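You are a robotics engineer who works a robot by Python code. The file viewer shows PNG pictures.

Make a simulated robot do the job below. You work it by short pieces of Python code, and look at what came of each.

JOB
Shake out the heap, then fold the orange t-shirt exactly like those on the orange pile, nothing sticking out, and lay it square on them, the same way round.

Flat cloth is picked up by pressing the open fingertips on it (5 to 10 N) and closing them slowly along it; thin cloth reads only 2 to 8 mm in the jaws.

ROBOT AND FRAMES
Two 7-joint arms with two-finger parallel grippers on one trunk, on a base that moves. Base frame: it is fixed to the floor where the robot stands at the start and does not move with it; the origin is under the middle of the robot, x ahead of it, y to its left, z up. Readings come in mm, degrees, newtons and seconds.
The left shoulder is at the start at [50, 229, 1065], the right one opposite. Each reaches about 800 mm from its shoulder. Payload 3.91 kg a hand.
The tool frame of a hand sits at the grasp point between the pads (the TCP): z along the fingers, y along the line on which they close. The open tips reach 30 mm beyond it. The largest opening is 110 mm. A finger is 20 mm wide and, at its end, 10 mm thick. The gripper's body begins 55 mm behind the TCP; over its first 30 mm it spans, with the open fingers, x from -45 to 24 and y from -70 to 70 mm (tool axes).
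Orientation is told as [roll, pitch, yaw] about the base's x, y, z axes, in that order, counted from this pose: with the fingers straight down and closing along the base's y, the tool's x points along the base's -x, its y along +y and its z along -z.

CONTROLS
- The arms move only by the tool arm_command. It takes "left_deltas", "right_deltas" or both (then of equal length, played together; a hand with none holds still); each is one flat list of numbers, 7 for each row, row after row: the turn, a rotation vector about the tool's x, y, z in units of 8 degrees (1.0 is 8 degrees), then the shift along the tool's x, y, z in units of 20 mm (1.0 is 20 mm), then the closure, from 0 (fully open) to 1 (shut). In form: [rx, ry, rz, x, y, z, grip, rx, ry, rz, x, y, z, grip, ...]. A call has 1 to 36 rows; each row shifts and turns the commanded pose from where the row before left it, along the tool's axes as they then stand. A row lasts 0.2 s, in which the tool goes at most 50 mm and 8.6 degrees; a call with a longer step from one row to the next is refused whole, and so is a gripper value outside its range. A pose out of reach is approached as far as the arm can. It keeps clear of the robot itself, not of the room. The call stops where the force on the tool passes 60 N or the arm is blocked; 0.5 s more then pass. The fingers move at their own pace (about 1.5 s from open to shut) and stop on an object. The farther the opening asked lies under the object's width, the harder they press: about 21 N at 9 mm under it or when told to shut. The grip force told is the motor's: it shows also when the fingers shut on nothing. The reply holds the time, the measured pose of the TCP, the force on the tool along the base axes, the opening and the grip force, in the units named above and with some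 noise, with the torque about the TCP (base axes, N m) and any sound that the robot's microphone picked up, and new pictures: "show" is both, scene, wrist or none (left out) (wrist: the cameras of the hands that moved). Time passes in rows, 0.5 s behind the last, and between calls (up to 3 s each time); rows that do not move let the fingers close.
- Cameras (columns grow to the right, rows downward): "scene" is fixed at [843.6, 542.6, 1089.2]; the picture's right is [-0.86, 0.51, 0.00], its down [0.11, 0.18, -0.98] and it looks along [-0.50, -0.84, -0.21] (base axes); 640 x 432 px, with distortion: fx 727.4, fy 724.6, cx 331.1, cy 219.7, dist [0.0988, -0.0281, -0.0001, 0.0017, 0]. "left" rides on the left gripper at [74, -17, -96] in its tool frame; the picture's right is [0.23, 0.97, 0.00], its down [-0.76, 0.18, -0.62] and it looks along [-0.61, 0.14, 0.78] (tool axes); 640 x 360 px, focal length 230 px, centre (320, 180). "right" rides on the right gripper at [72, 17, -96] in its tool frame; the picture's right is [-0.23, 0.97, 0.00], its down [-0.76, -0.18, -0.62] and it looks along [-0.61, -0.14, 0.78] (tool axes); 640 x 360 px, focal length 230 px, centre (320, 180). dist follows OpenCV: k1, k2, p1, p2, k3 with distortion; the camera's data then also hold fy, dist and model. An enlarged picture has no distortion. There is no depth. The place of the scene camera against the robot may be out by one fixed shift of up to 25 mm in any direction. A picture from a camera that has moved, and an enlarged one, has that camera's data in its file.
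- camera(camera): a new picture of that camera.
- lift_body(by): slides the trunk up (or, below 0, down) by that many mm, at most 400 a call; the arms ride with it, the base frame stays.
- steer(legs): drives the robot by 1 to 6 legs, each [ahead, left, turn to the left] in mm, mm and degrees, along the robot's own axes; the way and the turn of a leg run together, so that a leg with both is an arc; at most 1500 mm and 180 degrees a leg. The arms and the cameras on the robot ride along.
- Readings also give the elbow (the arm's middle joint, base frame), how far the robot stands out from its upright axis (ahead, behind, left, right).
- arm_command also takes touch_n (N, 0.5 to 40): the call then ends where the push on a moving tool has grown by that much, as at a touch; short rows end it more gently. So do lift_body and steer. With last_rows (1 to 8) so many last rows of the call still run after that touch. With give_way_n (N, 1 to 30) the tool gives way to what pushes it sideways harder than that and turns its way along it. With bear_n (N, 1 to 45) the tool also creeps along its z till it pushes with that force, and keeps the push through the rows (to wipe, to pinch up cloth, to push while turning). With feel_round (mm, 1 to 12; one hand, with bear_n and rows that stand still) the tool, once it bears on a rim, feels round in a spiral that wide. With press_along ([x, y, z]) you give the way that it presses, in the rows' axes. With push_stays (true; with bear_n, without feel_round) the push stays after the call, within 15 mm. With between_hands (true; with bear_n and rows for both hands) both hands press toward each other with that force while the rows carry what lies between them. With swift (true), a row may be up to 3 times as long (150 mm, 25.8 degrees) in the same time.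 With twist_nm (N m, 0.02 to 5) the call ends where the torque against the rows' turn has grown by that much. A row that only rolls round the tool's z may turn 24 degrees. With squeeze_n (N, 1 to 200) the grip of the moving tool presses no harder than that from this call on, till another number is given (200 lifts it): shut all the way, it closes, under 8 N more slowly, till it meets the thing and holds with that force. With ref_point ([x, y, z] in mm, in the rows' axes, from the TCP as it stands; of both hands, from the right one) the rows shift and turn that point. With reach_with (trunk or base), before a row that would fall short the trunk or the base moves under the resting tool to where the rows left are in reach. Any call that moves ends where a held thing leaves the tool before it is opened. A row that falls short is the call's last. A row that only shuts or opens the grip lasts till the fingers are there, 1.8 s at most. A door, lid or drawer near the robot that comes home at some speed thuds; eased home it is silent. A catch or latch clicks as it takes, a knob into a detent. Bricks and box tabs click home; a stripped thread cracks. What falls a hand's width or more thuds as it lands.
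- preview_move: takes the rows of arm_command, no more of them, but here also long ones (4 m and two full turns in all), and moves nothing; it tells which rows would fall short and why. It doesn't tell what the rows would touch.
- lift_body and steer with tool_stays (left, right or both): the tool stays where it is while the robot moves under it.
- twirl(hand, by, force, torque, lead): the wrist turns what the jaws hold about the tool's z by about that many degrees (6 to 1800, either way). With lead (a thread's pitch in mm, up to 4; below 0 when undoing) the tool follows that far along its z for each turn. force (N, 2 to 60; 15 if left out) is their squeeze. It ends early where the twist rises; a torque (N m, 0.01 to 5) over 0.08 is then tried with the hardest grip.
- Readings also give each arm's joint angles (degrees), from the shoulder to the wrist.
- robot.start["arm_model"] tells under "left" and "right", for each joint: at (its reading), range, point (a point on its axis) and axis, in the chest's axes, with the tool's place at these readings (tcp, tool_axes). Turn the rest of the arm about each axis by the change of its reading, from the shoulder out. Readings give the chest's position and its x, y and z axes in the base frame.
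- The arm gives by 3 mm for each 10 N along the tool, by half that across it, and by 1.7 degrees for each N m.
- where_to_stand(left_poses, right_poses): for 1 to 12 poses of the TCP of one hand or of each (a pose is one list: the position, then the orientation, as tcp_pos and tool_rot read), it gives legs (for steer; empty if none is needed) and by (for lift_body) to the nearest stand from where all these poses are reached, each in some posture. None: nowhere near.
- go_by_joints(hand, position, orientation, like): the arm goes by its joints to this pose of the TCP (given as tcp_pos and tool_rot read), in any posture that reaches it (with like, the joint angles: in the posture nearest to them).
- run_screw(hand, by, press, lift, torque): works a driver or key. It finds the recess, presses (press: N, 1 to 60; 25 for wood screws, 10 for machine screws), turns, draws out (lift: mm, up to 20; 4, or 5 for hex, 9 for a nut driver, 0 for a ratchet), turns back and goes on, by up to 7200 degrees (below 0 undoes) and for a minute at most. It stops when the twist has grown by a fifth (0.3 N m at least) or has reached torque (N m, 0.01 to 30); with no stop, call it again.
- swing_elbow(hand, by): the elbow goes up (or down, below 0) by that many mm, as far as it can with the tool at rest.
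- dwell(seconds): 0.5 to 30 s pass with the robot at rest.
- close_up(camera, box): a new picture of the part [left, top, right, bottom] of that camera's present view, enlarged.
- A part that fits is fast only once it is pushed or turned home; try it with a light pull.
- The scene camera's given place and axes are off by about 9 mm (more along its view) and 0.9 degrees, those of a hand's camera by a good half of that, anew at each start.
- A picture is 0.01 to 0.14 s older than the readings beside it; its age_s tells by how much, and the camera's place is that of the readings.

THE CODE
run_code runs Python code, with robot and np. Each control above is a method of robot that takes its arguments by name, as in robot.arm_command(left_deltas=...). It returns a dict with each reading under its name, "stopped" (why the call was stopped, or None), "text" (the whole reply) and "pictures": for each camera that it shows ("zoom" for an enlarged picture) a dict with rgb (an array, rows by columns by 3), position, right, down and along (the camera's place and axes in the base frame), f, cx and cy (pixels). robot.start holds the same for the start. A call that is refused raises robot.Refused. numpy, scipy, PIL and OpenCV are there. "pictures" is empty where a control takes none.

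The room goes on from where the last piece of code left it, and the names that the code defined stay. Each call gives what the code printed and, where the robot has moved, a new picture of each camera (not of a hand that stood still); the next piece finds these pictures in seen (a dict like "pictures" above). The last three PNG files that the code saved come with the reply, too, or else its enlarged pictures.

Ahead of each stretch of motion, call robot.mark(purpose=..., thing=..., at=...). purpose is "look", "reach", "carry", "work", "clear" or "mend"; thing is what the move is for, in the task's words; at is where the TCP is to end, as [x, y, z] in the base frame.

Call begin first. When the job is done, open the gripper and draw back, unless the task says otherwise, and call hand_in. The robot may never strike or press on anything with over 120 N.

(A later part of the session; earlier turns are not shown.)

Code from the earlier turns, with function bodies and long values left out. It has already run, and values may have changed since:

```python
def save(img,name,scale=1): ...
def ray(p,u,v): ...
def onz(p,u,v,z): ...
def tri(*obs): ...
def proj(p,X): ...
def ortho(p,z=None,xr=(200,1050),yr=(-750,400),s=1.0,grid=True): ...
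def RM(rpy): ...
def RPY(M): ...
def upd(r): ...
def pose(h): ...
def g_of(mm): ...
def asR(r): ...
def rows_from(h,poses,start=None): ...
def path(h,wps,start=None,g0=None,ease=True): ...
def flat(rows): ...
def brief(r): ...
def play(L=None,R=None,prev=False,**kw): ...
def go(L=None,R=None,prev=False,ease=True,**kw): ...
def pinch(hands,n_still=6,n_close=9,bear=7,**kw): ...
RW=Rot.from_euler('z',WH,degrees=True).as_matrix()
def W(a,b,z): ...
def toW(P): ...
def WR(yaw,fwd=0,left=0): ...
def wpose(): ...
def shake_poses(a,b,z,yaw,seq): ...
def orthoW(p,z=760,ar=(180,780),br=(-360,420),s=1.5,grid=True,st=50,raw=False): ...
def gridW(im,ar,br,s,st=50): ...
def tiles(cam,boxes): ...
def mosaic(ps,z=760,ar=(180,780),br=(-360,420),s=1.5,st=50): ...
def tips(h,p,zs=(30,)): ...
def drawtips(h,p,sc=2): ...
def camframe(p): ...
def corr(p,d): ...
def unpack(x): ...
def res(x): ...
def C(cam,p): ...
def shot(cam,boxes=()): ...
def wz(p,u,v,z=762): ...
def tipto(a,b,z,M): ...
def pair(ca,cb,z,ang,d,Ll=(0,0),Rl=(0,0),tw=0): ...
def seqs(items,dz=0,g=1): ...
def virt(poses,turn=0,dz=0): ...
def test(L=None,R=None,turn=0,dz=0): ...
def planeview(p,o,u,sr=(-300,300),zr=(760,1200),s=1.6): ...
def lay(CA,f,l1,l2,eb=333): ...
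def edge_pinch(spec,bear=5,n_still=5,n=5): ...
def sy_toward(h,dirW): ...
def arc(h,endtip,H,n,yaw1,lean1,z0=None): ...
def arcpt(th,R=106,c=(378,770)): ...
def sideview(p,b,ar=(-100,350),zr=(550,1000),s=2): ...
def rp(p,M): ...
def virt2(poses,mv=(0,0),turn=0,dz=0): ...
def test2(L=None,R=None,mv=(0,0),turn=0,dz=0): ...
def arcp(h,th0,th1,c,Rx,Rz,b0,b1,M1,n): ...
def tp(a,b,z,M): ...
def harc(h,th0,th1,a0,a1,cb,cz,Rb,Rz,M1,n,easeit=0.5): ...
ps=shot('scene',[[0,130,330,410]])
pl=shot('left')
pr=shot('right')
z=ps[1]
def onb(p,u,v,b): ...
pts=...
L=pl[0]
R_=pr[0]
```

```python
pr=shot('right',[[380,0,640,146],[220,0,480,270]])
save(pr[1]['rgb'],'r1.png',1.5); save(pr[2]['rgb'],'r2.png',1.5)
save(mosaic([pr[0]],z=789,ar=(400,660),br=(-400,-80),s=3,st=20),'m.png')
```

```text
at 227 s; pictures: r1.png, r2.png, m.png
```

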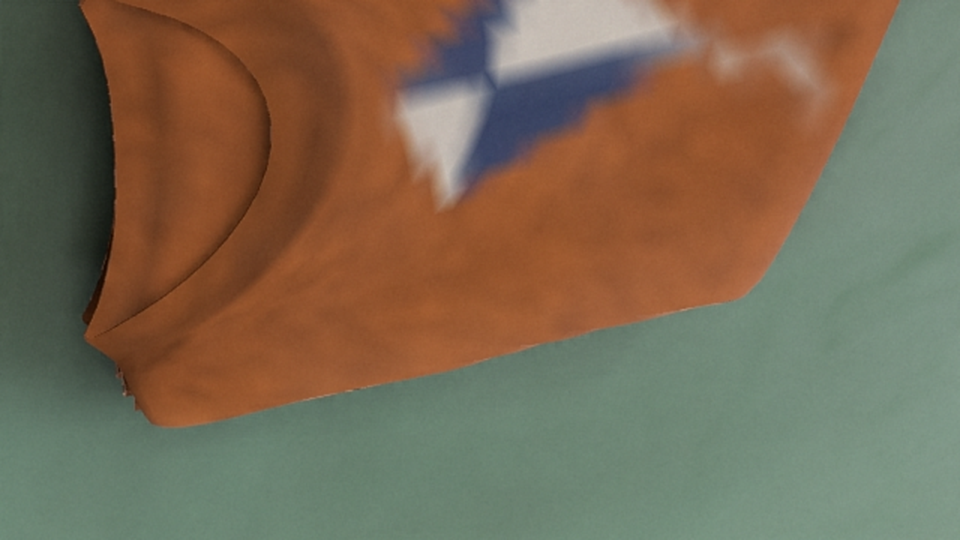

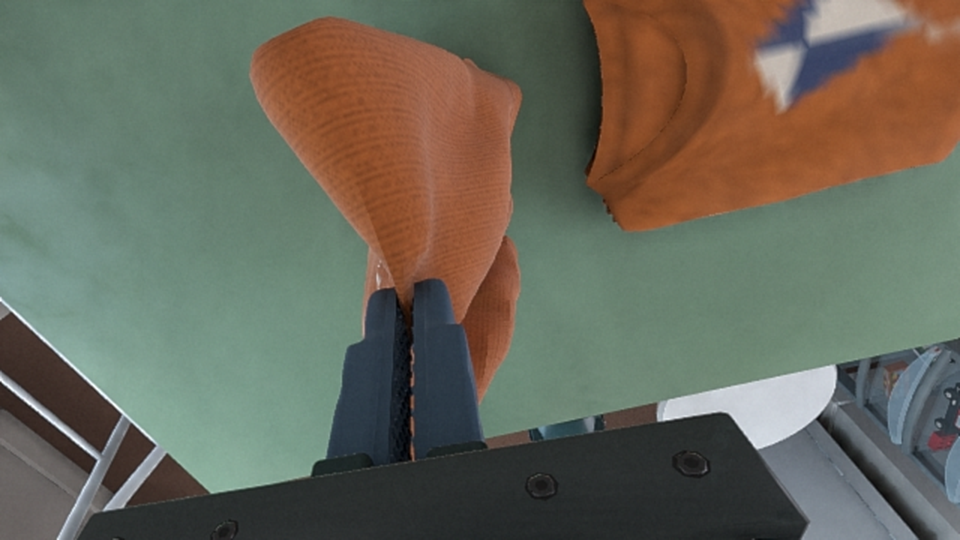

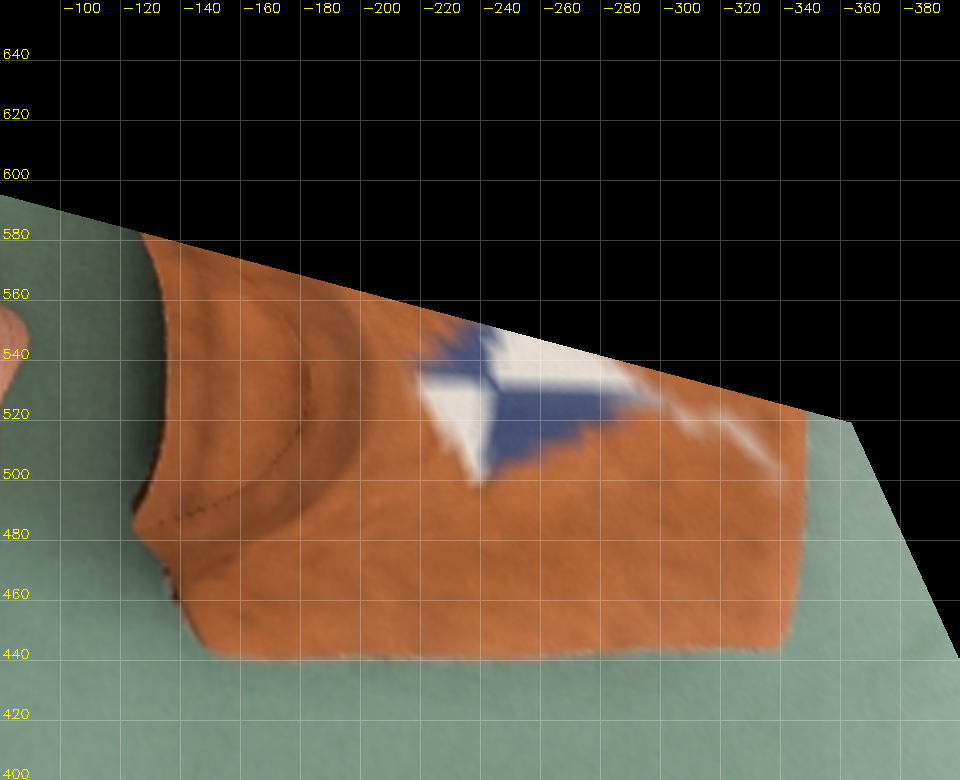

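```python
def Mr(l): return WR(-180.6,0,l)
Rw=[(5,tipto(531,-95,968,Mr(14)),Mr(14),1),(10,tipto(531,-180,928,Mr(30)),Mr(30),1),(15,tipto(531,-255,872,Mr(46)),Mr(46),1),(20,tipto(531,-310,826,Mr(58)),Mr(58),1)]
Lw=[(4,W(356,190,988),WR(9),g_of(105)),(12,W(420,60,1000),WR(4),g_of(65)),(20,W(485,-70,995),WR(0),g_of(30))]
r=go(Lw,Rw,prev=True)
Rw2=Rw+[(24,tipto(531,-355,812,Mr(62)),Mr(62),1),(28,tipto(531,-395,835,Mr(62)),Mr(62),1)]
r=go(None,Rw2,prev=True)
```

```text
left_deltas 20 max step 24.1 0.6
right_deltas 20 max step 21.8 3.2
every row is in reach
right_deltas 28 max step 21.8 3.2
every row is in reach
at 227 s; pictures: scene
```

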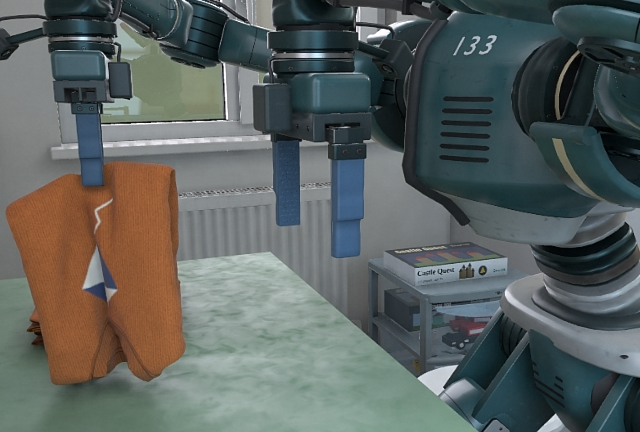

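```python
robot.mark(purpose='carry',thing='folded orange t-shirt onto the orange pile',at=Rw[-1][1].round().tolist())
r=go(Lw,Rw); wpose()
pl=shot('left',[[0,0,400,225]]); ps=shot('scene',[[0,220,260,396]]); pr=shot('right')
save(pl[1]['rgb'],'l.png',1.5); save(ps[1]['rgb'],'s.png',1.5)
save(mosaic([pl[0]],z=797,ar=(400,660),br=(-400,-60),s=3,st=20),'m.png')
```

```text
t=231.7 stopped=None
 left [609.4, -258.9, 994.8] [0.2, -0.1, -15.7] F[0.6, -0.1, -0.2] open 29.6 gf 0.1 q[106, -9, -88, 66, -75, 96, -109]
 right [581.7, -526.6, 841.0] [-58.1, -0.6, 164.0] F[0.2, 0.3, 0.0] open 3.9 gf 20.7 q[67, 73, -82, 71, -32, 80, -12]
left joints allow a turn about the tool's z of: [60.0, -300.0] |right joints allow a turn about the tool's z of: [190.0, -160.0] |stops so far: 2
left [485.4 -69.8 994.8] z-axis [ 0.  0. -1.] yaw 0.3
right [ 532.6 -334.8  841. ] z-axis [-0.01  0.85 -0.53] yaw 180.0
at 232 s; pictures: scene, right, left, l.png, s.png, m.png
```

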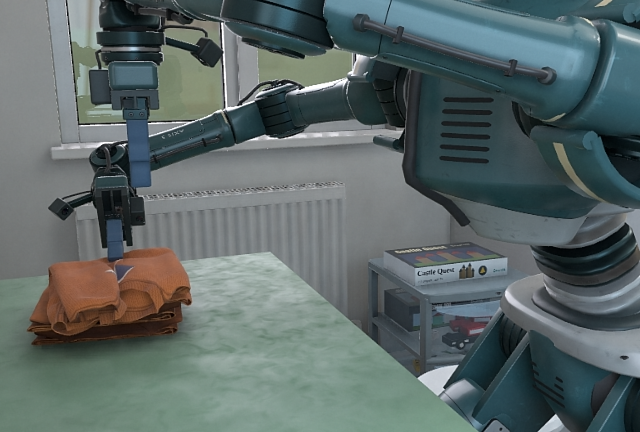

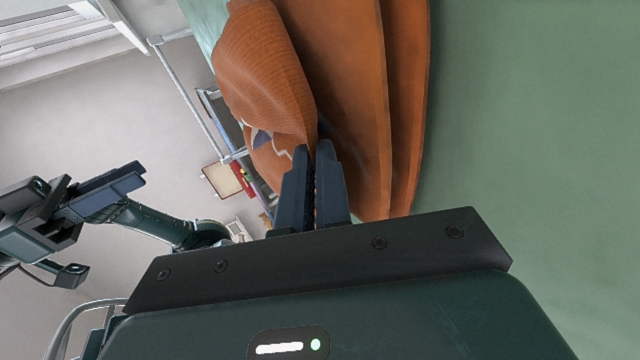

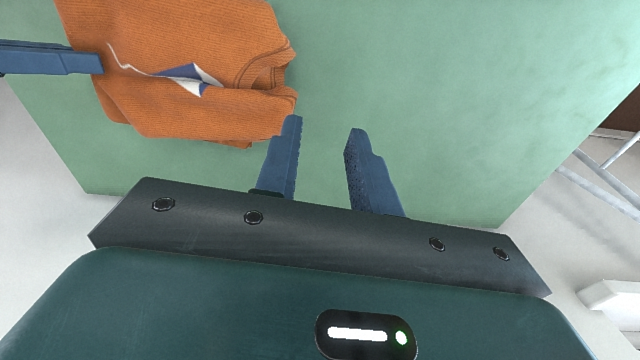

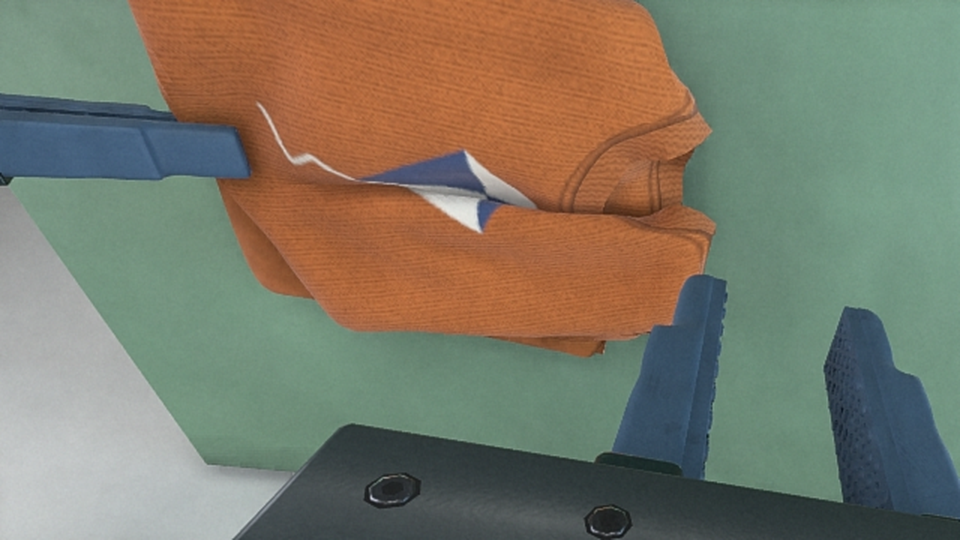

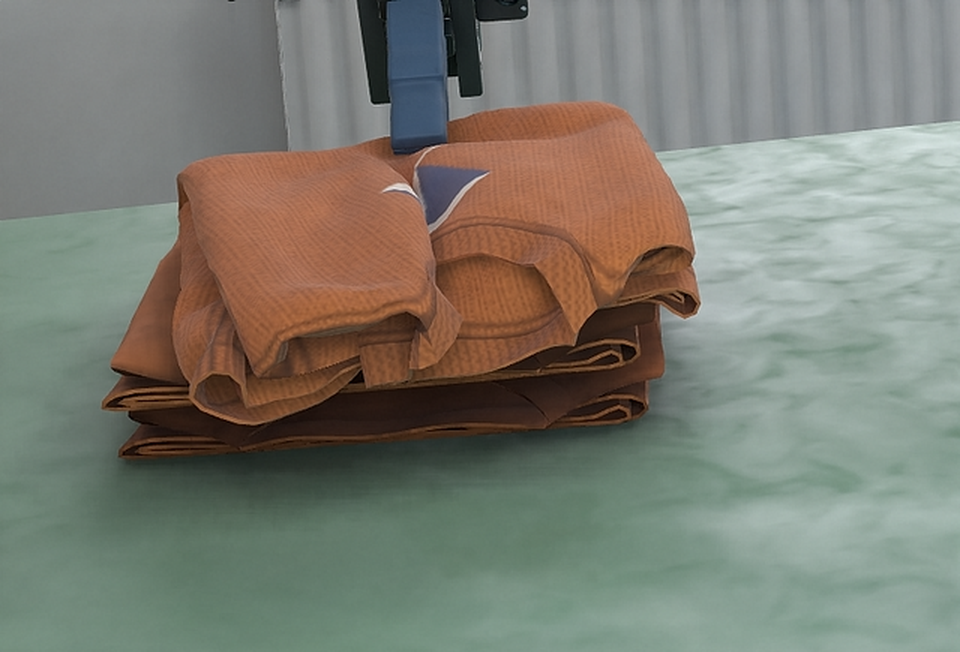

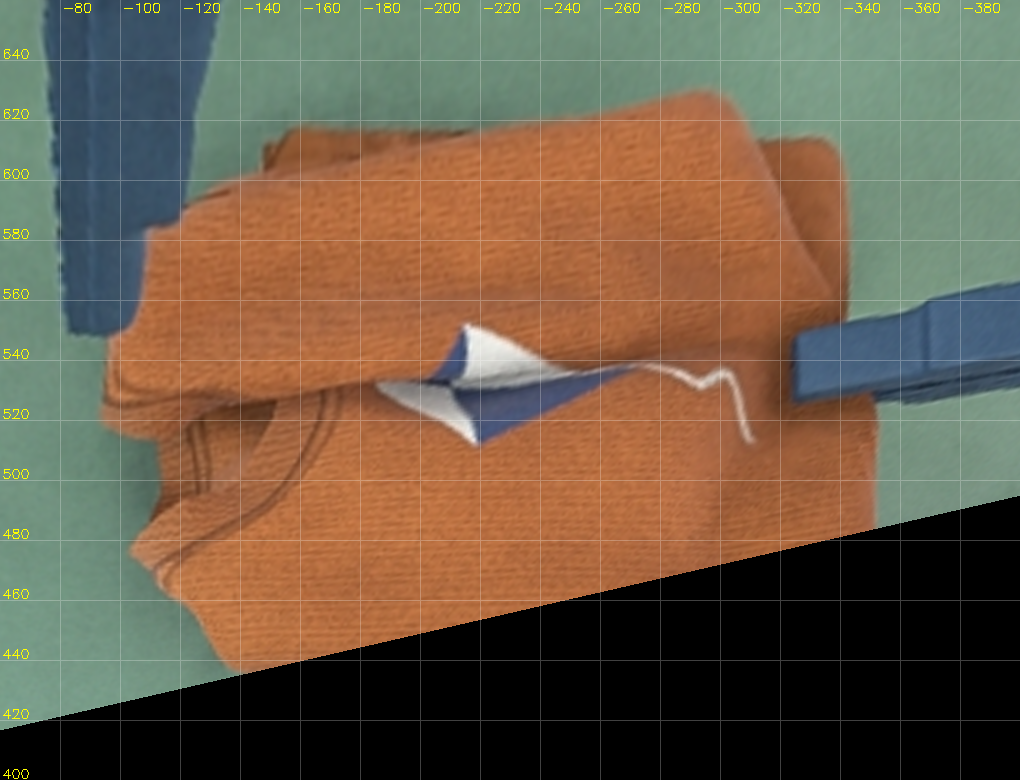

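```python
pl=shot('left',[[180,40,340,170],[40,0,320,158]]); ps=shot('scene',[[20,270,130,345],[100,255,210,330]])
save(pl[1]['rgb'],'l.png',1.5); save(ps[1]['rgb'],'s1.png',1.5); save(ps[2]['rgb'],'s2.png',1.5)
print(pl[1]['rgb'].shape,ps[1]['rgb'].shape)
```

```text
(360, 640, 3) (435, 640, 3)
at 232 s; pictures: l.png, s1.png, s2.png
```

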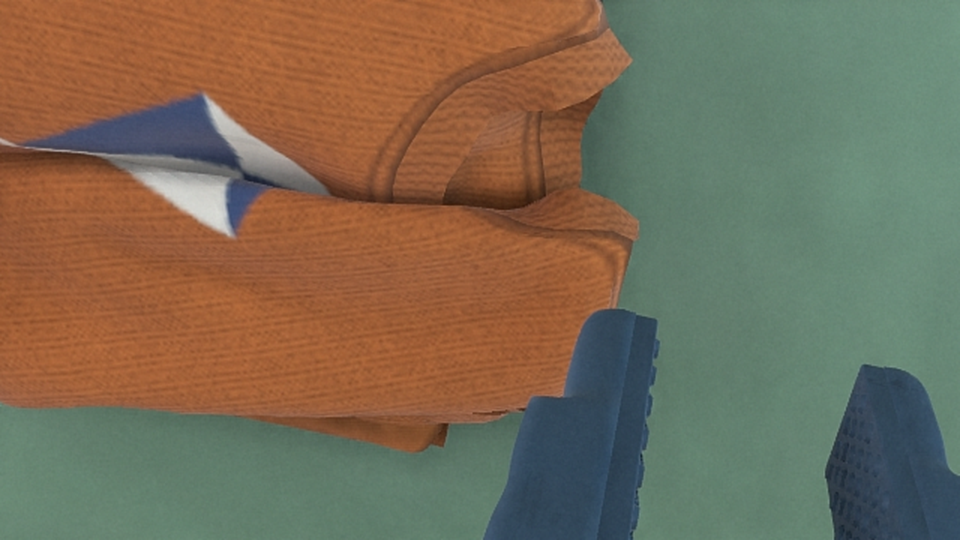

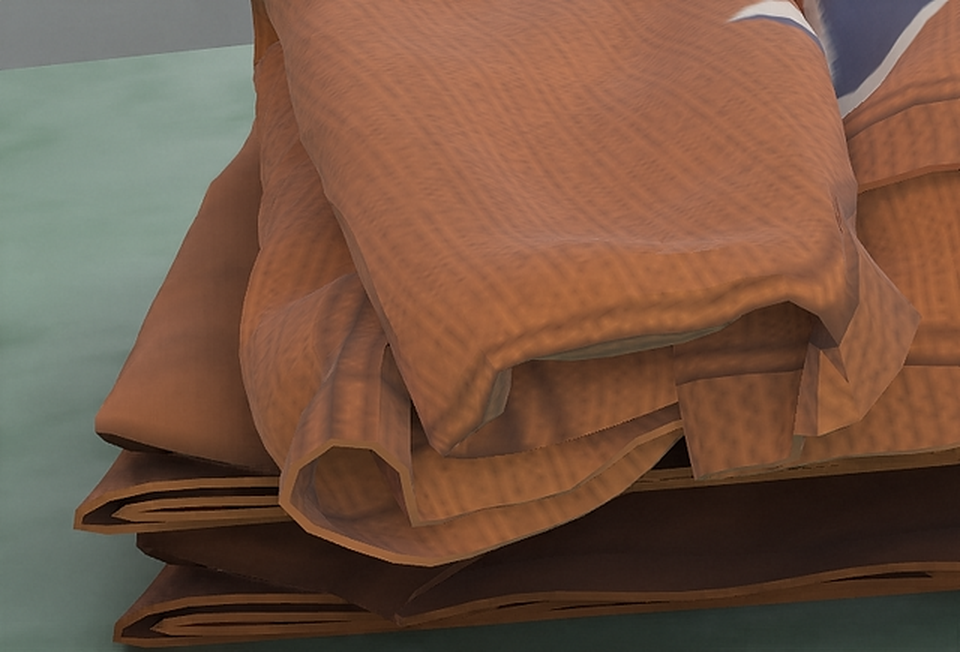

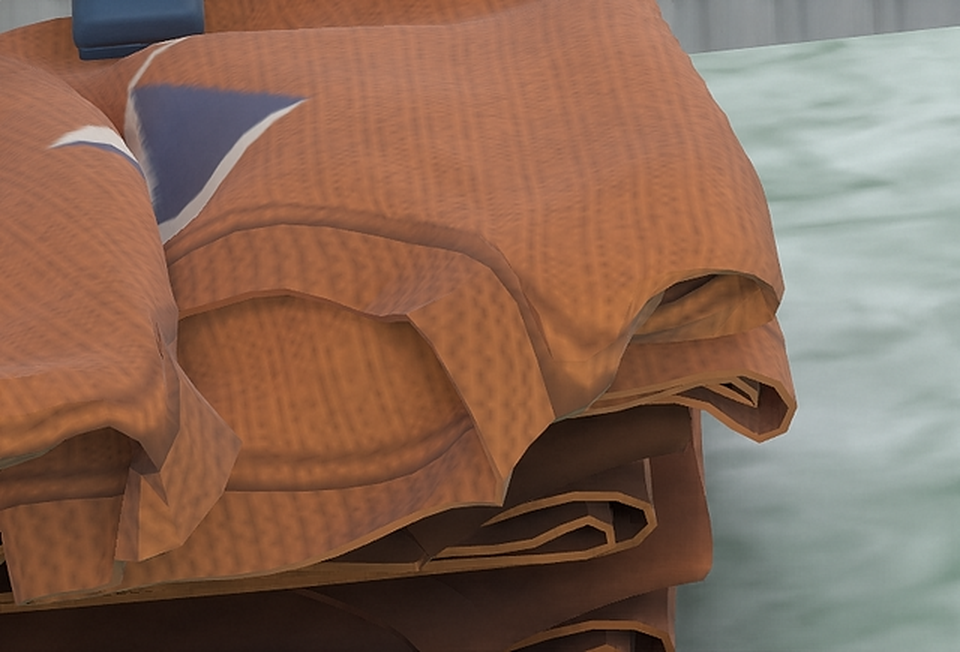

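```python
def T2(*obs):
    x,e=tri(*[(p,u/1.5,v/1.5) for p,u,v in obs]); return toW(x).round(1),e
Lz=pl[1];S1=ps[1];S2=ps[2]
for k,o in {'near collar tip':((Lz,632,62),(S2,503,503)),'near collar seam':((Lz,603,20),(S2,555,400)),
 'far collar tip a':((Lz,638,225),(S1,810,432)),'far collar tip b':((Lz,638,225),(S1,918,318)),'far collar tip c':((Lz,585,188),(S1,918,318)),'far seam':((Lz,630,245),(S1,850,310)),
 'kite near':((Lz,205,95),(S2,305,100)),'kite far':((Lz,233,237),(S2,50,147)),'pile far sh':((Lz,418,450),(S1,97,428)),'pile hem':((Lz,445,443),(S1,77,520)),
 'far sh':((Lz,570,395),(S1,440,452)),'far sh2':((Lz,570,395),(S1,495,350)),'hem far':((Lz,520,412),(S1,285,480))}.items():
    print(k,*T2(*o))
for k,(p,u,v) in {'far sh':(S1,440,452),'sh top':(S1,495,350),'seam top':(S1,790,280),'hem far':(S1,285,490),'hem low':(S1,430,562),'near sh':(S2,780,300),'hem near':(S2,795,405),'pile near':(S2,655,520)}.items():
    print(k,[onb(p,u/1.5,v/1.5,b).tolist() for b in(-140,-120,-100)])
save(mosaic([pl[0],pl[2],pl[1]],z=815,ar=(400,660),br=(-400,-60),s=3,st=20),'m.png')
pr=shot('right',[[150,0,450,230]]); save(pr[1]['rgb'],'r.png',1.5)
```

```text
near collar tip [ 475.8 -101.7  801.7] [0.3, 0.3]
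near collar seam [ 466.8 -109.9  813.2] [0.7, 0.7]
far collar tip a [522.4 -93.  800.3] [2.8, 2.8]
far collar tip b [511.8 -92.3 817. ] [1.9, 1.9]
far collar tip c [ 509.8 -109.1  810.7] [0.7, 0.7]
far seam [519.1 -93.7 818. ] [0.4, 0.4]
kite near [ 500.4 -201.4  834.7] [0.1, 0.1]
kite far [ 537.5 -199.8  830.4] [0.2, 0.2]
pile far sh [ 624.  -158.7  787.9] [0.9, 0.9]
pile hem [ 626.4 -151.5  776.8] [1.3, 1.3]
far sh [ 576.8 -105.5  800.5] [3.6, 3.6]
far sh2 [ 568.8 -104.6  814.7] [3.7, 3.7]
hem far [ 596.3 -122.9  790.8] [0.5, 0.5]
far sh [[577.3, -140.0, 786.9], [575.2, -120.0, 793.7], [573.2, -100.0, 800.5]]
sh top [[568.9, -140.0, 801.3], [567.0, -120.0, 807.8], [565.2, -100.0, 814.2]]
seam top [[528.5, -140.0, 808.1], [527.6, -120.0, 814.4], [526.6, -100.0, 820.8]]
hem far [[598.2, -140.0, 783.3], [595.7, -120.0, 790.2], [593.1, -100.0, 797.0]]
hem low [[579.8, -140.0, 770.8], [577.7, -120.0, 777.9], [575.6, -100.0, 785.1]]
near sh [[434.2, -140.0, 816.1], [435.3, -120.0, 822.2], [436.5, -100.0, 828.4]]
hem near [[432.7, -140.0, 799.9], [433.9, -120.0, 806.4], [435.0, -100.0, 812.9]]
pile near [[453.6, -140.0, 784.1], [454.3, -120.0, 791.0], [455.0, -100.0, 797.8]]
at 232 s; pictures: m.png, r.png
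```

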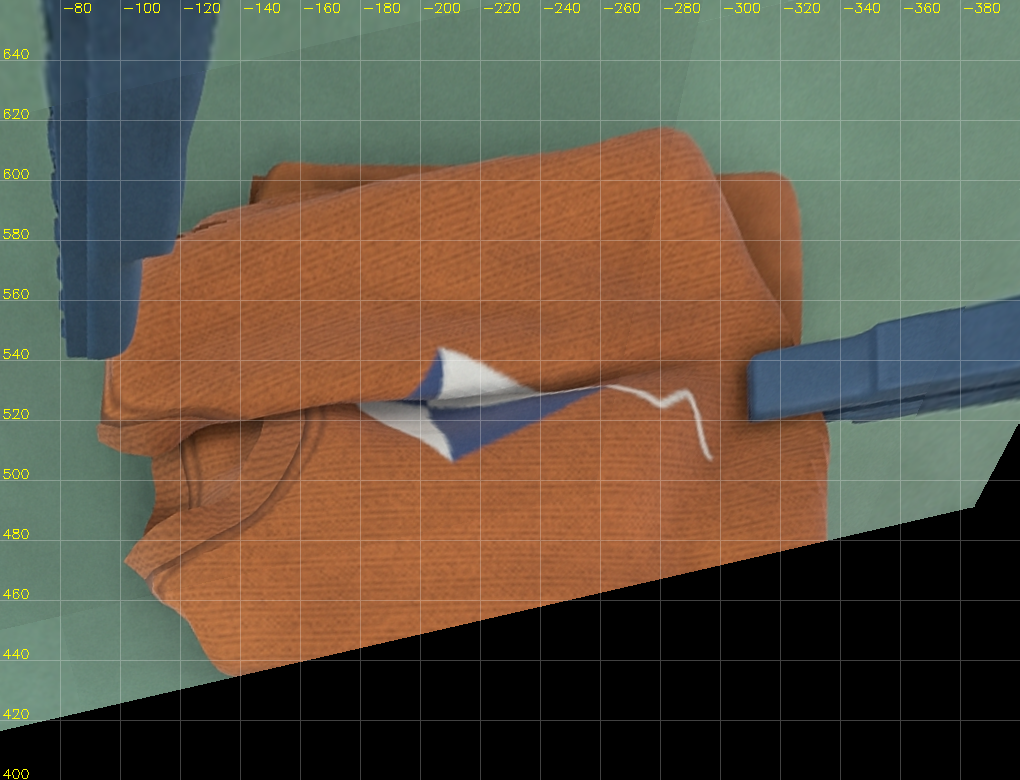

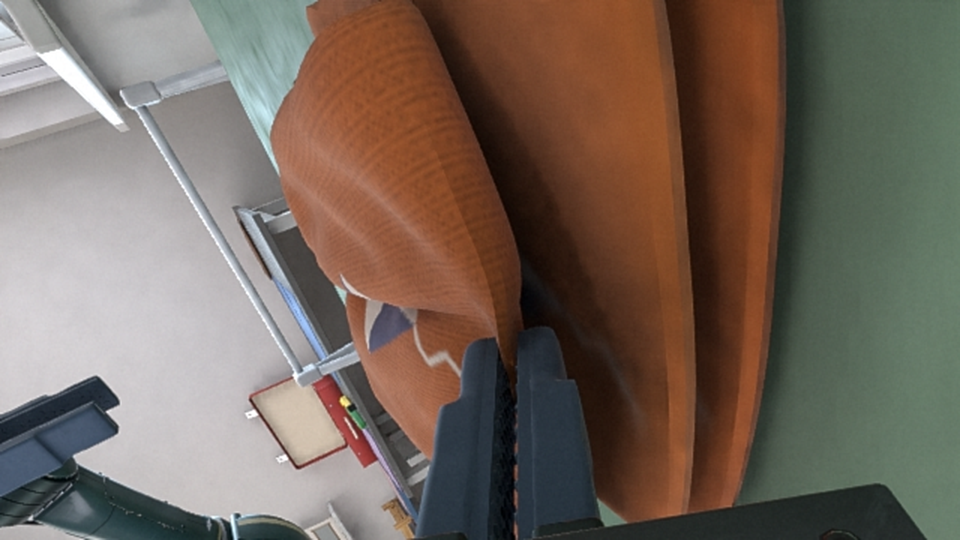

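```python
pz=shot('scene',[[40,235,200,345]])[1]
save(pz['rgb'],'s.png',1.5)
Lf=pl[2]; save(Lf['rgb'],'l.png',1.5)
p,M=pose('right')
for sx in(-10,10):
    for sy in (-12,12):
        X=p+M@np.array([sx,sy,30.]); print(sx,sy,toW(X).round(1),(proj(pz,X)*1.5).round(),(proj(Lf,X)*1.5).round())
Ml=WR(90,0,-50)
for tipp in [(500,-110,850),(500,-165,815),(535,-170,815)]:
    print(tipp,test([(tipto(*tipp,Ml),Ml,0.9)],None))
```

```text
-10 -12 [ 522.5 -303.   835.4] [468.  81.] [177. 211.]
-10 12 [ 522.3 -315.6  815.1] [475. 149.] [182. 185.]
10 -12 [ 542.5 -303.   835.2] [382.  88.] [201. 279.]
10 12 [ 542.3 -315.6  814.9] [391. 156.] [205. 251.]
(500, -110, 850) every row is in reach
(500, -165, 815) every row is in reach
(535, -170, 815) every row is in reach
at 232 s; pictures: scene, s.png, l.png
```

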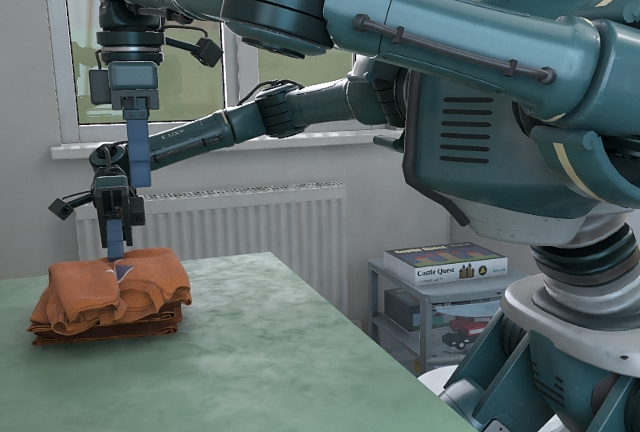

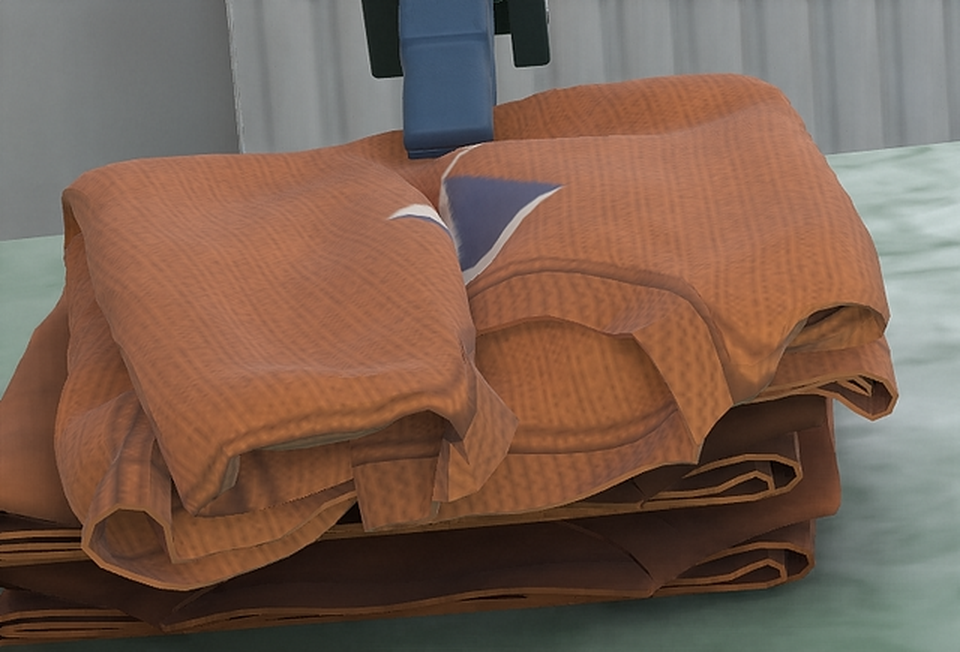

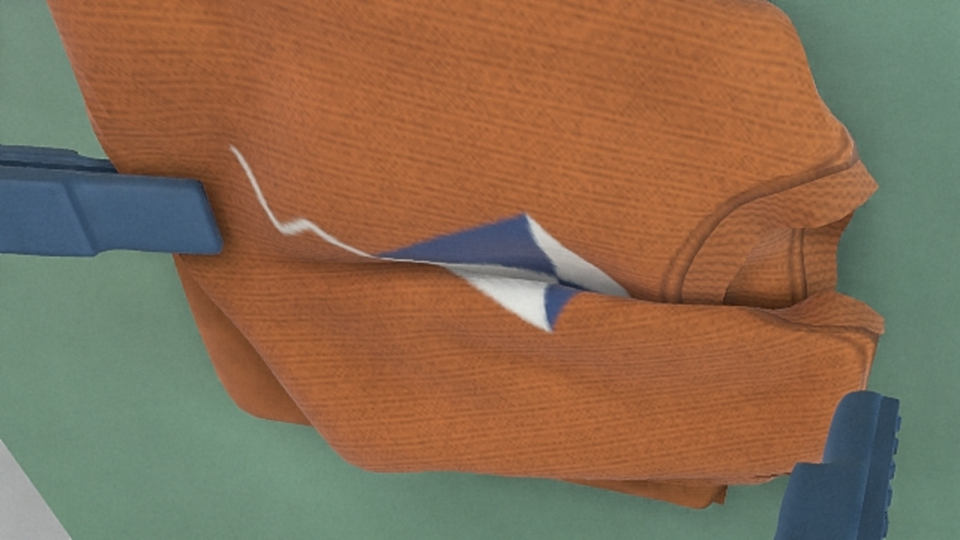

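```python
for k,o in {'tip near':((Lf,200,181),(pz,493,141)),'tip far':((Lf,220,252),(pz,405,148)),'tip far low':((Lf,223,245),(pz,409,158)),'string end':((Lf,232,146),(pz,480,145)),'far fold':((Lf,365,468),(pz,65,195)),'far fold2':((Lf,345,455),(pz,100,168)),'neck':((Lf,745,255),(pz,545,318))}.items():
    print(k,*T2(*o))
for k,(p,u,v) in {'near fold top':(pz,745,76),'near fold side':(pz,800,120),'near mid':(pz,830,170),'neck top':(pz,545,318),'neck back':(pz,560,400),'back edge':(pz,560,500)}.items():
    print(k,[onb(p,u/1.5,v/1.5,b).tolist() for b in((-320,-290,-240) if 'near' in k else (-140,-120,-105))])
```

```text
tip near [ 517.8 -306.1  819.3] [0.2, 0.2]
tip far [ 539.  -307.3  818.9] [0.6, 0.6]
tip far low [ 538.  -308.2  816. ] [0.3, 0.3]
string end [ 513.6 -296.3  818.3] [7.4, 7.4]
far fold [ 613.6 -279.3  819.8] [0.1, 0.1]
far fold2 [ 605.6 -281.6  825.2] [0.2, 0.2]
neck [ 502.8 -139.6  822.6] [1.8, 1.8]
near fold top [[456.3, -320.0, 828.2], [457.1, -290.0, 835.5], [458.4, -240.0, 847.8]]
near fold side [[443.3, -320.0, 815.8], [444.5, -290.0, 823.6], [446.4, -240.0, 836.4]]
near mid [[436.5, -320.0, 802.3], [437.8, -290.0, 810.4], [440.1, -240.0, 823.8]]
neck top [[504.4, -140.0, 823.0], [504.0, -120.0, 829.0], [503.7, -105.0, 833.5]]
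neck back [[502.4, -140.0, 804.9], [502.0, -120.0, 811.3], [501.7, -105.0, 816.1]]
back edge [[503.6, -140.0, 782.8], [503.2, -120.0, 789.7], [502.9, -105.0, 794.9]]
at 232 s; pictures: none, as the robot has not moved
```

```python
Ml=WR(90,0,-55)
Lw=[(16,tipto(504,-115,843,Ml),Ml,g_of(2))]
Rw=[(8,tipto(538,-338,820,Mr(62)),Mr(62),1),(16,None,None,1)]
r=go(Lw,Rw,prev=True)
if 'every row is in reach' in r['text']:
    robot.mark(purpose='carry',thing='folded orange t-shirt square onto the pile',at=Rw[0][1].round().tolist())
    r=go(Lw,Rw); wpose()
    pl=shot('left',[[160,0,480,180]]); ps=shot('scene',[[10,225,210,360]]); pr=shot('right')
    save(pl[1]['rgb'],'l.png',1.5); save(ps[1]['rgb'],'s.png',1.5)
    save(mosaic([pl[0]],z=812,ar=(400,660),br=(-400,-60),s=3,st=20),'m.png')
```

```text
left_deltas 16 max step 12.8 6.4
right_deltas 16 max step 5.7 0.5
every row is in reach
t=235.5 stopped=None
 left [621.9, -284.3, 860.6] [0.6, 55.1, 74.4] F[-0.1, 0.3, 1.1] open 0.0 gf 15.1 q[75, 14, -87, 85, -72, 40, -40]
 right [578.1, -556.2, 833.9] [-62.0, -0.3, 163.6] F[0.0, 0.6, -0.2] open 3.9 gf 20.6 q[64, 71, -82, 60, -28, 86, -18]
left joints allow a turn about the tool's z of: [130.0, -300.0] |right joints allow a turn about the tool's z of: [200.0, -160.0] |stops so far: 2
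left [504.5 -90.8 860.6] z-axis [-0.   -0.82 -0.57] yaw 90.4
right [ 537.3 -364.2  833.9] z-axis [ 0.    0.88 -0.47] yaw 179.6
at 235 s; pictures: scene, right, left, l.png, s.png, m.png
```

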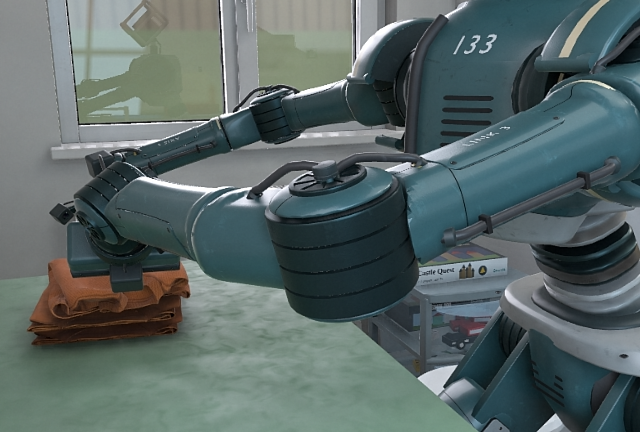

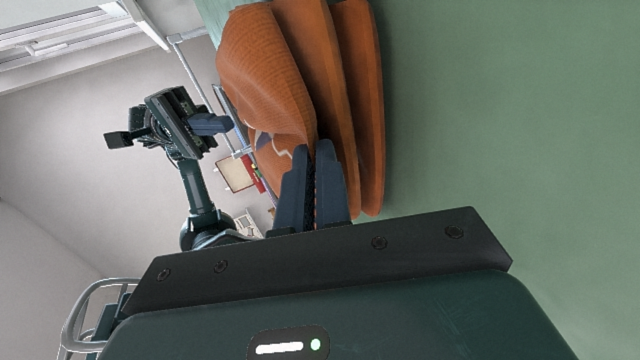

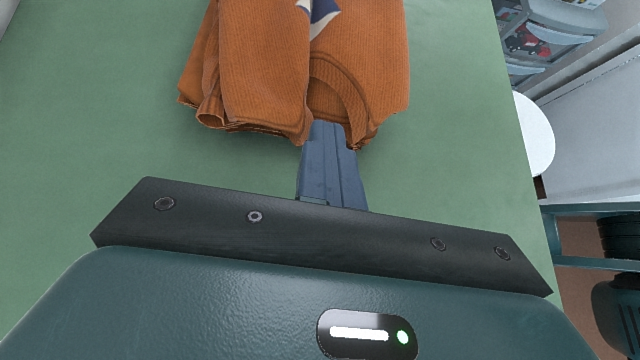

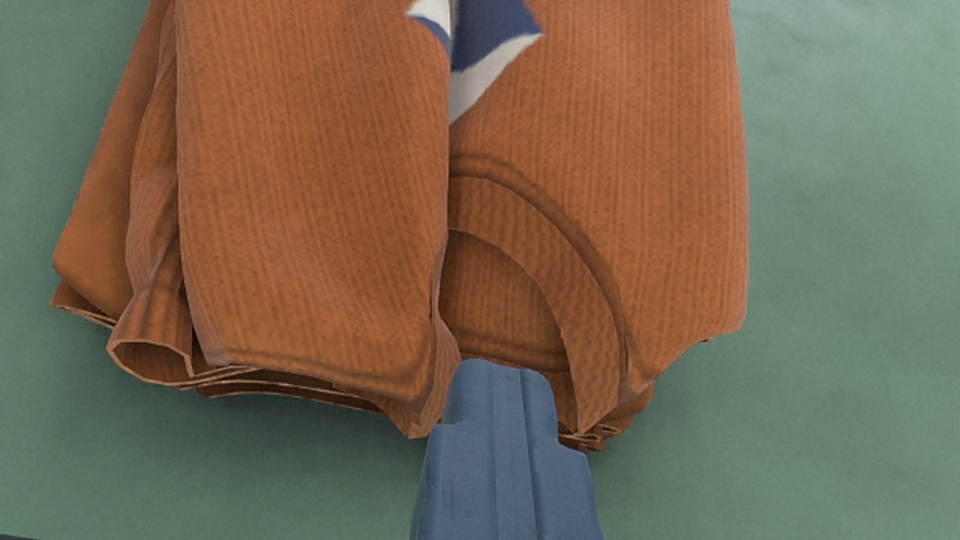

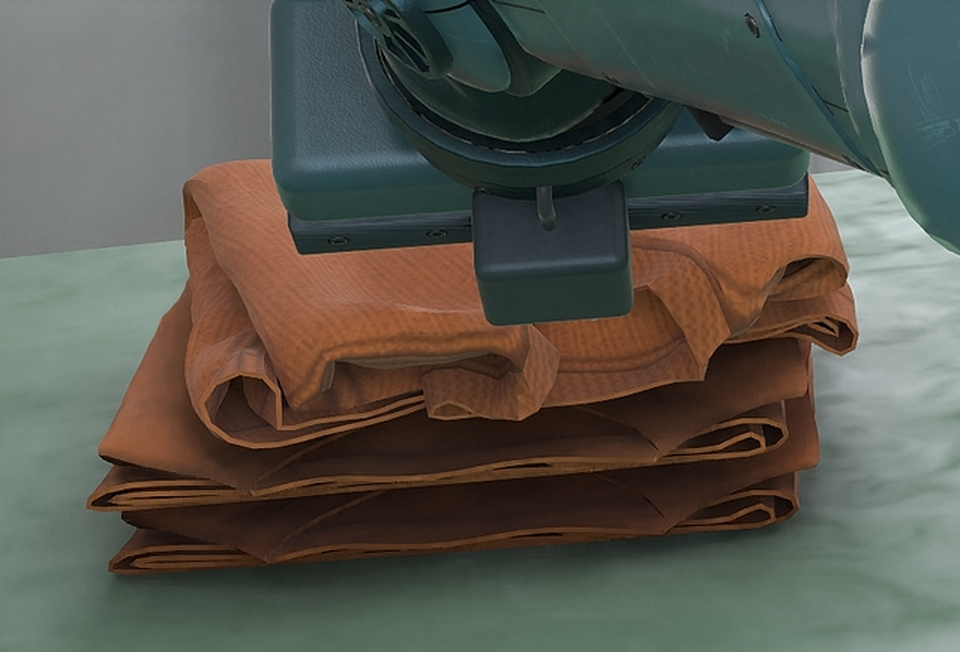

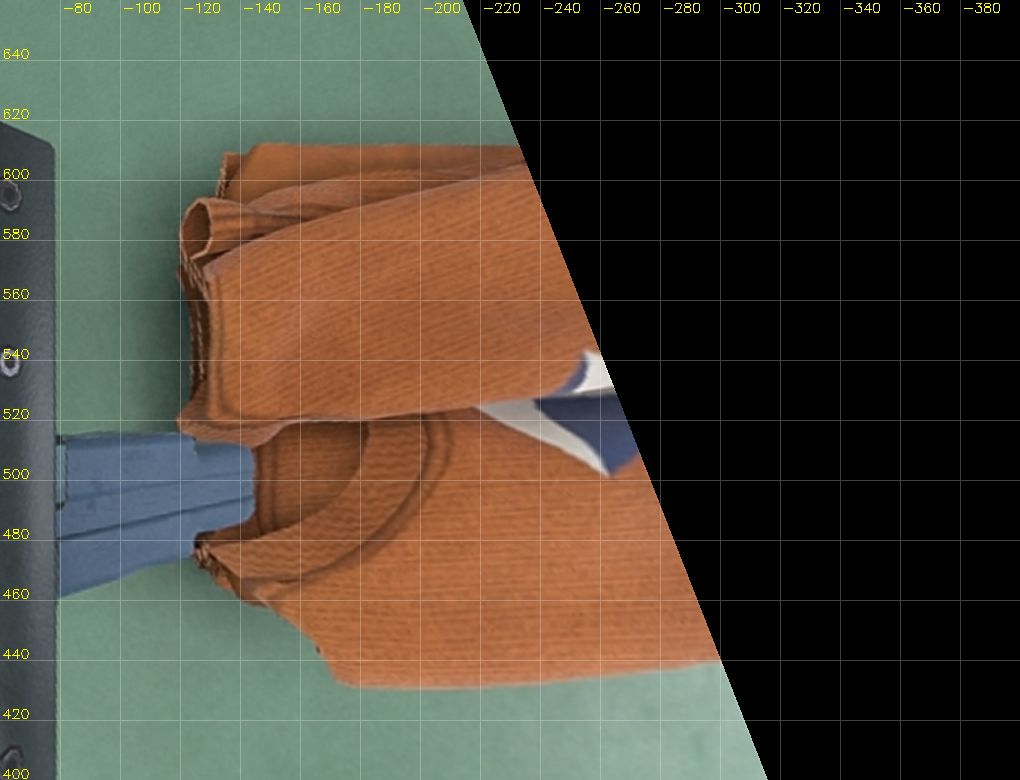

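```python
Lz=pl[1];S1=ps[1]
for k,o in {'near collar tip':((Lz,582,432),(S1,703,380)),'far collar tip':((Lz,415,436),(S1,522,420)),'front band':((Lz,545,295),(S1,648,287)),'pile far sh':((Lz,53,265),(S1,98,452)),'pile hem':((Lz,50,303),(S1,87,503)),
 'hem far':((Lz,108,348),(S1,203,408)),'back seam':((Lz,520,360),(S1,610,365)),'near sh':((Lz,742,330),(S1,847,275)),'far sh':((Lz,210,362),(S1,293,407)),'far seam':((Lz,420,400),(S1,525,355)),'pile near collar':((Lz,575,447),(S1,662,458)),'pile far collar':((Lz,200,392),(S1,252,490))}.items():
    print(k,*T2(*o))
print([wz(Lz,u/1.5,v/1.5,820).tolist() for u,v in[(450,228),(490,238),(520,265),(545,295),(440,300),(460,358)]])
p,M=pose('left')
for sx in(-10,10):
    for sy in (-10,10):
        X=p+M@np.array([sx,sy,30.]); print(sx,sy,toW(X).round(1),(proj(Lz,X)*1.5).round())
```

```text
near collar tip [ 474.  -134.3  802.9] [0.4, 0.4]
far collar tip [ 519.  -125.1  799.1] [0.5, 0.5]
front band [ 489.3 -163.1  819.6] [2.5, 2.5]
pile far sh [ 624.9 -159.7  788.3] [0.3, 0.3]
pile hem [ 628.1 -154.1  777. ] [0.0, 0.0]
hem far [ 595.3 -128.1  808. ] [0.0, 0.0]
back seam [ 495.6 -151.4  803.8] [2.1, 2.1]
near sh [ 435.  -167.1  818.2] [0.2, 0.2]
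far sh [ 573.6 -131.6  805. ] [1.0, 1.0]
far seam [ 518.4 -127.5  815.3] [0.6, 0.6]
pile near collar [ 478.3 -136.2  784.7] [8.0, 8.0]
pile far collar [ 582.9 -133.4  782.9] [3.2, 3.2]
[[519.2, -175.7, 820.0], [508.4, -175.6, 820.0], [499.5, -169.5, 820.0], [491.9, -162.2, 820.0], [518.6, -153.6, 820.0], [511.3, -138.6, 820.0]]
-10 -10 [ 514.3 -109.7  835.2] [439. 436.]
-10 10 [ 494.3 -109.6  835.3] [529. 454.]
10 -10 [ 514.4 -121.1  851.6] [457. 349.]
10 10 [ 494.4 -121.1  851.7] [555. 370.]
at 235 s; pictures: none, as the robot has not moved
```

```python
Lw=[(5,tipto(501,-146,822,Ml),Ml,g_of(2)),(8,tipto(501,-156,810.5,Ml),Ml,g_of(2)),(9,tipto(501,-156,810.5,Ml),Ml,g_of(2)),(17,tipto(520,-157,811,Ml),Ml,g_of(38))]
robot.mark(purpose='mend',thing='pleat in the collar of the orange t-shirt',at=Lw[-1][1].round().tolist())
r=go(Lw,None); wpose()
pl=shot('left',[[160,0,480,180]]); ps=shot('scene',[[10,225,210,360]]); pr=shot('right')
save(pl[1]['rgb'],'l.png',1.5); save(ps[1]['rgb'],'s.png',1.5)
save(mosaic([pl[0]],z=812,ar=(400,660),br=(-400,-60),s=3,st=20),'m.png')
```

```text
t=239.2 stopped=None
 left [624.3, -328.7, 828.1] [-0.3, 55.1, 73.8] F[-0.1, 0.8, 0.9] open 38.2 gf 0.1 q[71, 5, -87, 73, -73, 40, -45]
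 right [578.0, -556.3, 833.9] [-62.0, -0.3, 163.6] F[0.0, 0.5, -0.2] open 3.9 gf 21.5 q[64, 71, -82, 60, -28, 86, -18]
left joints allow a turn about the tool's z of: [120.0, -290.0] |stops so far: 2
left [ 519.  -132.8  828.1] z-axis [ 0.   -0.82 -0.57] yaw 89.8
right [ 537.2 -364.3  833.9] z-axis [ 0.    0.88 -0.47] yaw 179.6
at 239 s; pictures: scene, left, l.png, s.png, m.png
```

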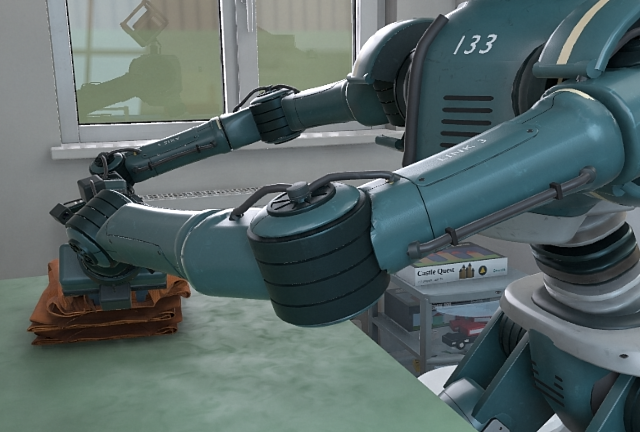

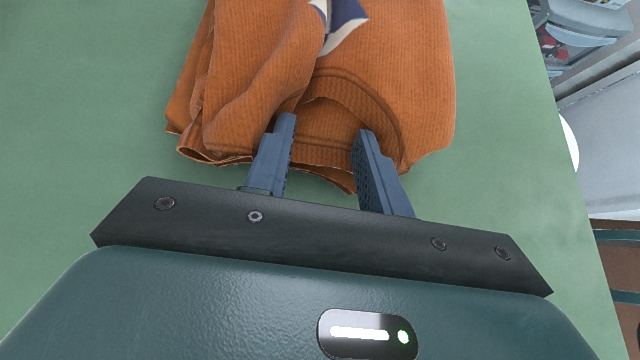

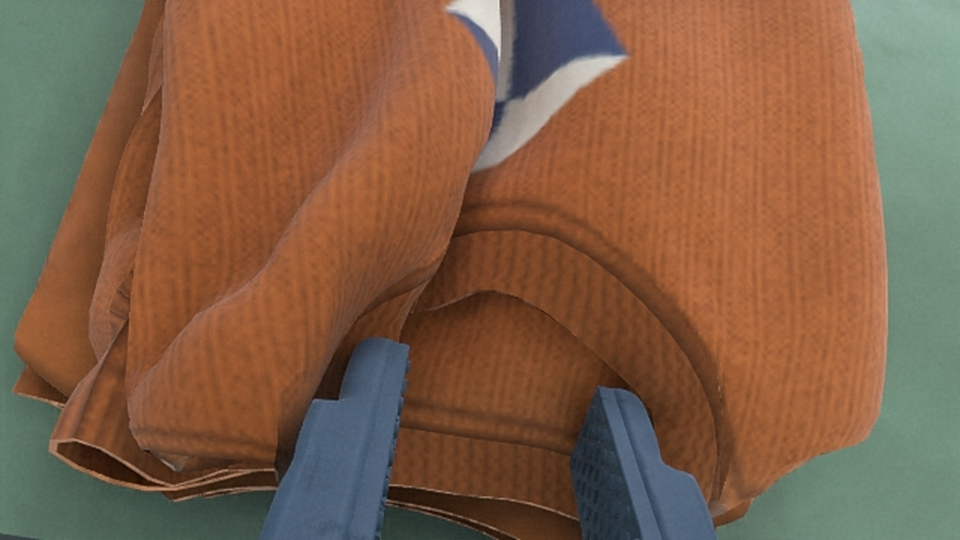

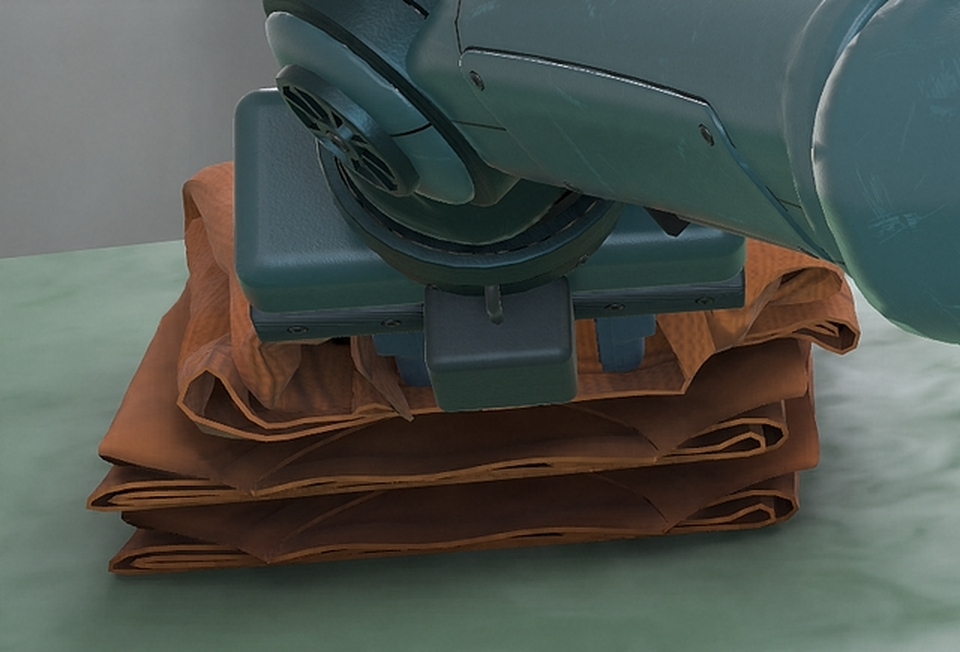

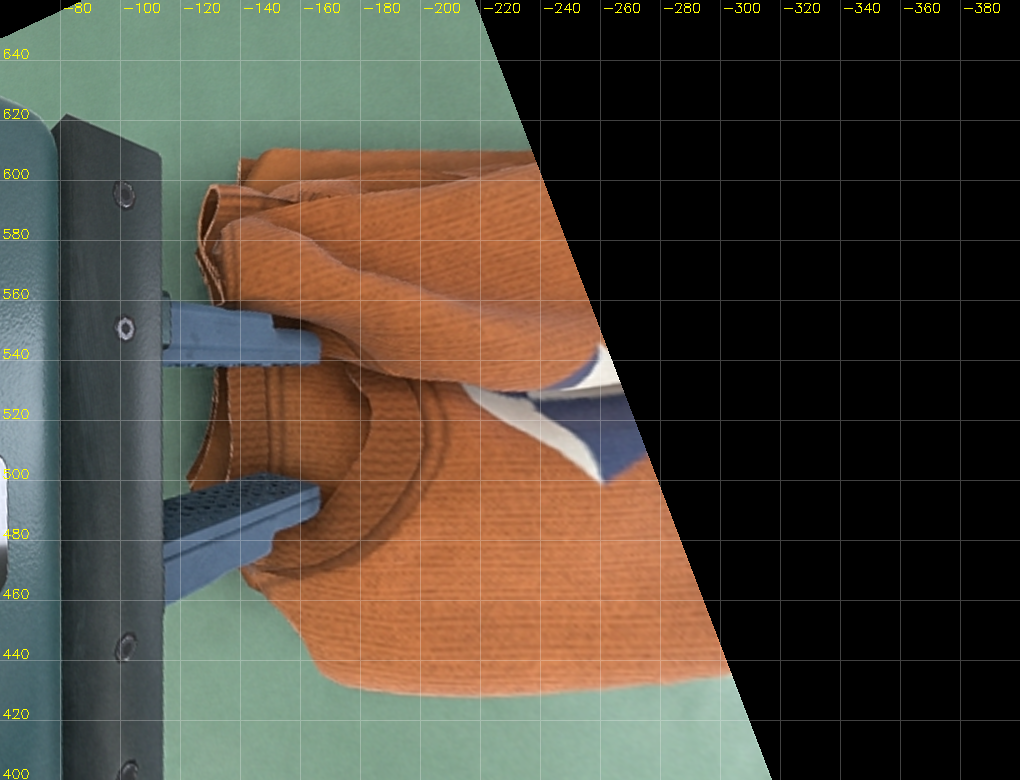

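```python
Lw=[(9,tipto(544,-158,811,Ml),Ml,g_of(60))]
robot.mark(purpose='mend',thing='pleat in the collar of the orange t-shirt',at=Lw[-1][1].round().tolist())
r=go(Lw,None); wpose()
pl=shot('left',[[140,0,500,202]]); ps=shot('scene',[[10,225,210,360]]); pr=shot('right',[[160,0,440,230]])
save(pl[1]['rgb'],'l.png',1.5); save(ps[1]['rgb'],'s.png',1.5)
save(mosaic([pl[0]],z=812,ar=(400,660),br=(-400,-60),s=3,st=20),'m.png')
```

```text
t=241.2 stopped=None
 left [648.2, -335.7, 828.1] [-0.3, 55.1, 73.7] F[-0.6, 0.6, 1.4] open 57.8 gf 0.0 q[70, 2, -84, 65, -70, 43, -52]
 right [578.0, -556.2, 834.0] [-62.0, -0.3, 163.6] F[0.1, 0.6, -0.2] open 3.9 gf 20.8 q[64, 71, -82, 60, -28, 86, -18]
left joints allow a turn about the tool's z of: [120.0, -280.0] |stops so far: 2
left [ 543.9 -132.9  828.1] z-axis [ 0.   -0.82 -0.57] yaw 89.7
right [ 537.2 -364.2  834. ] z-axis [ 0.    0.88 -0.47] yaw 179.6
at 241 s; pictures: scene, left, l.png, s.png, m.png
```

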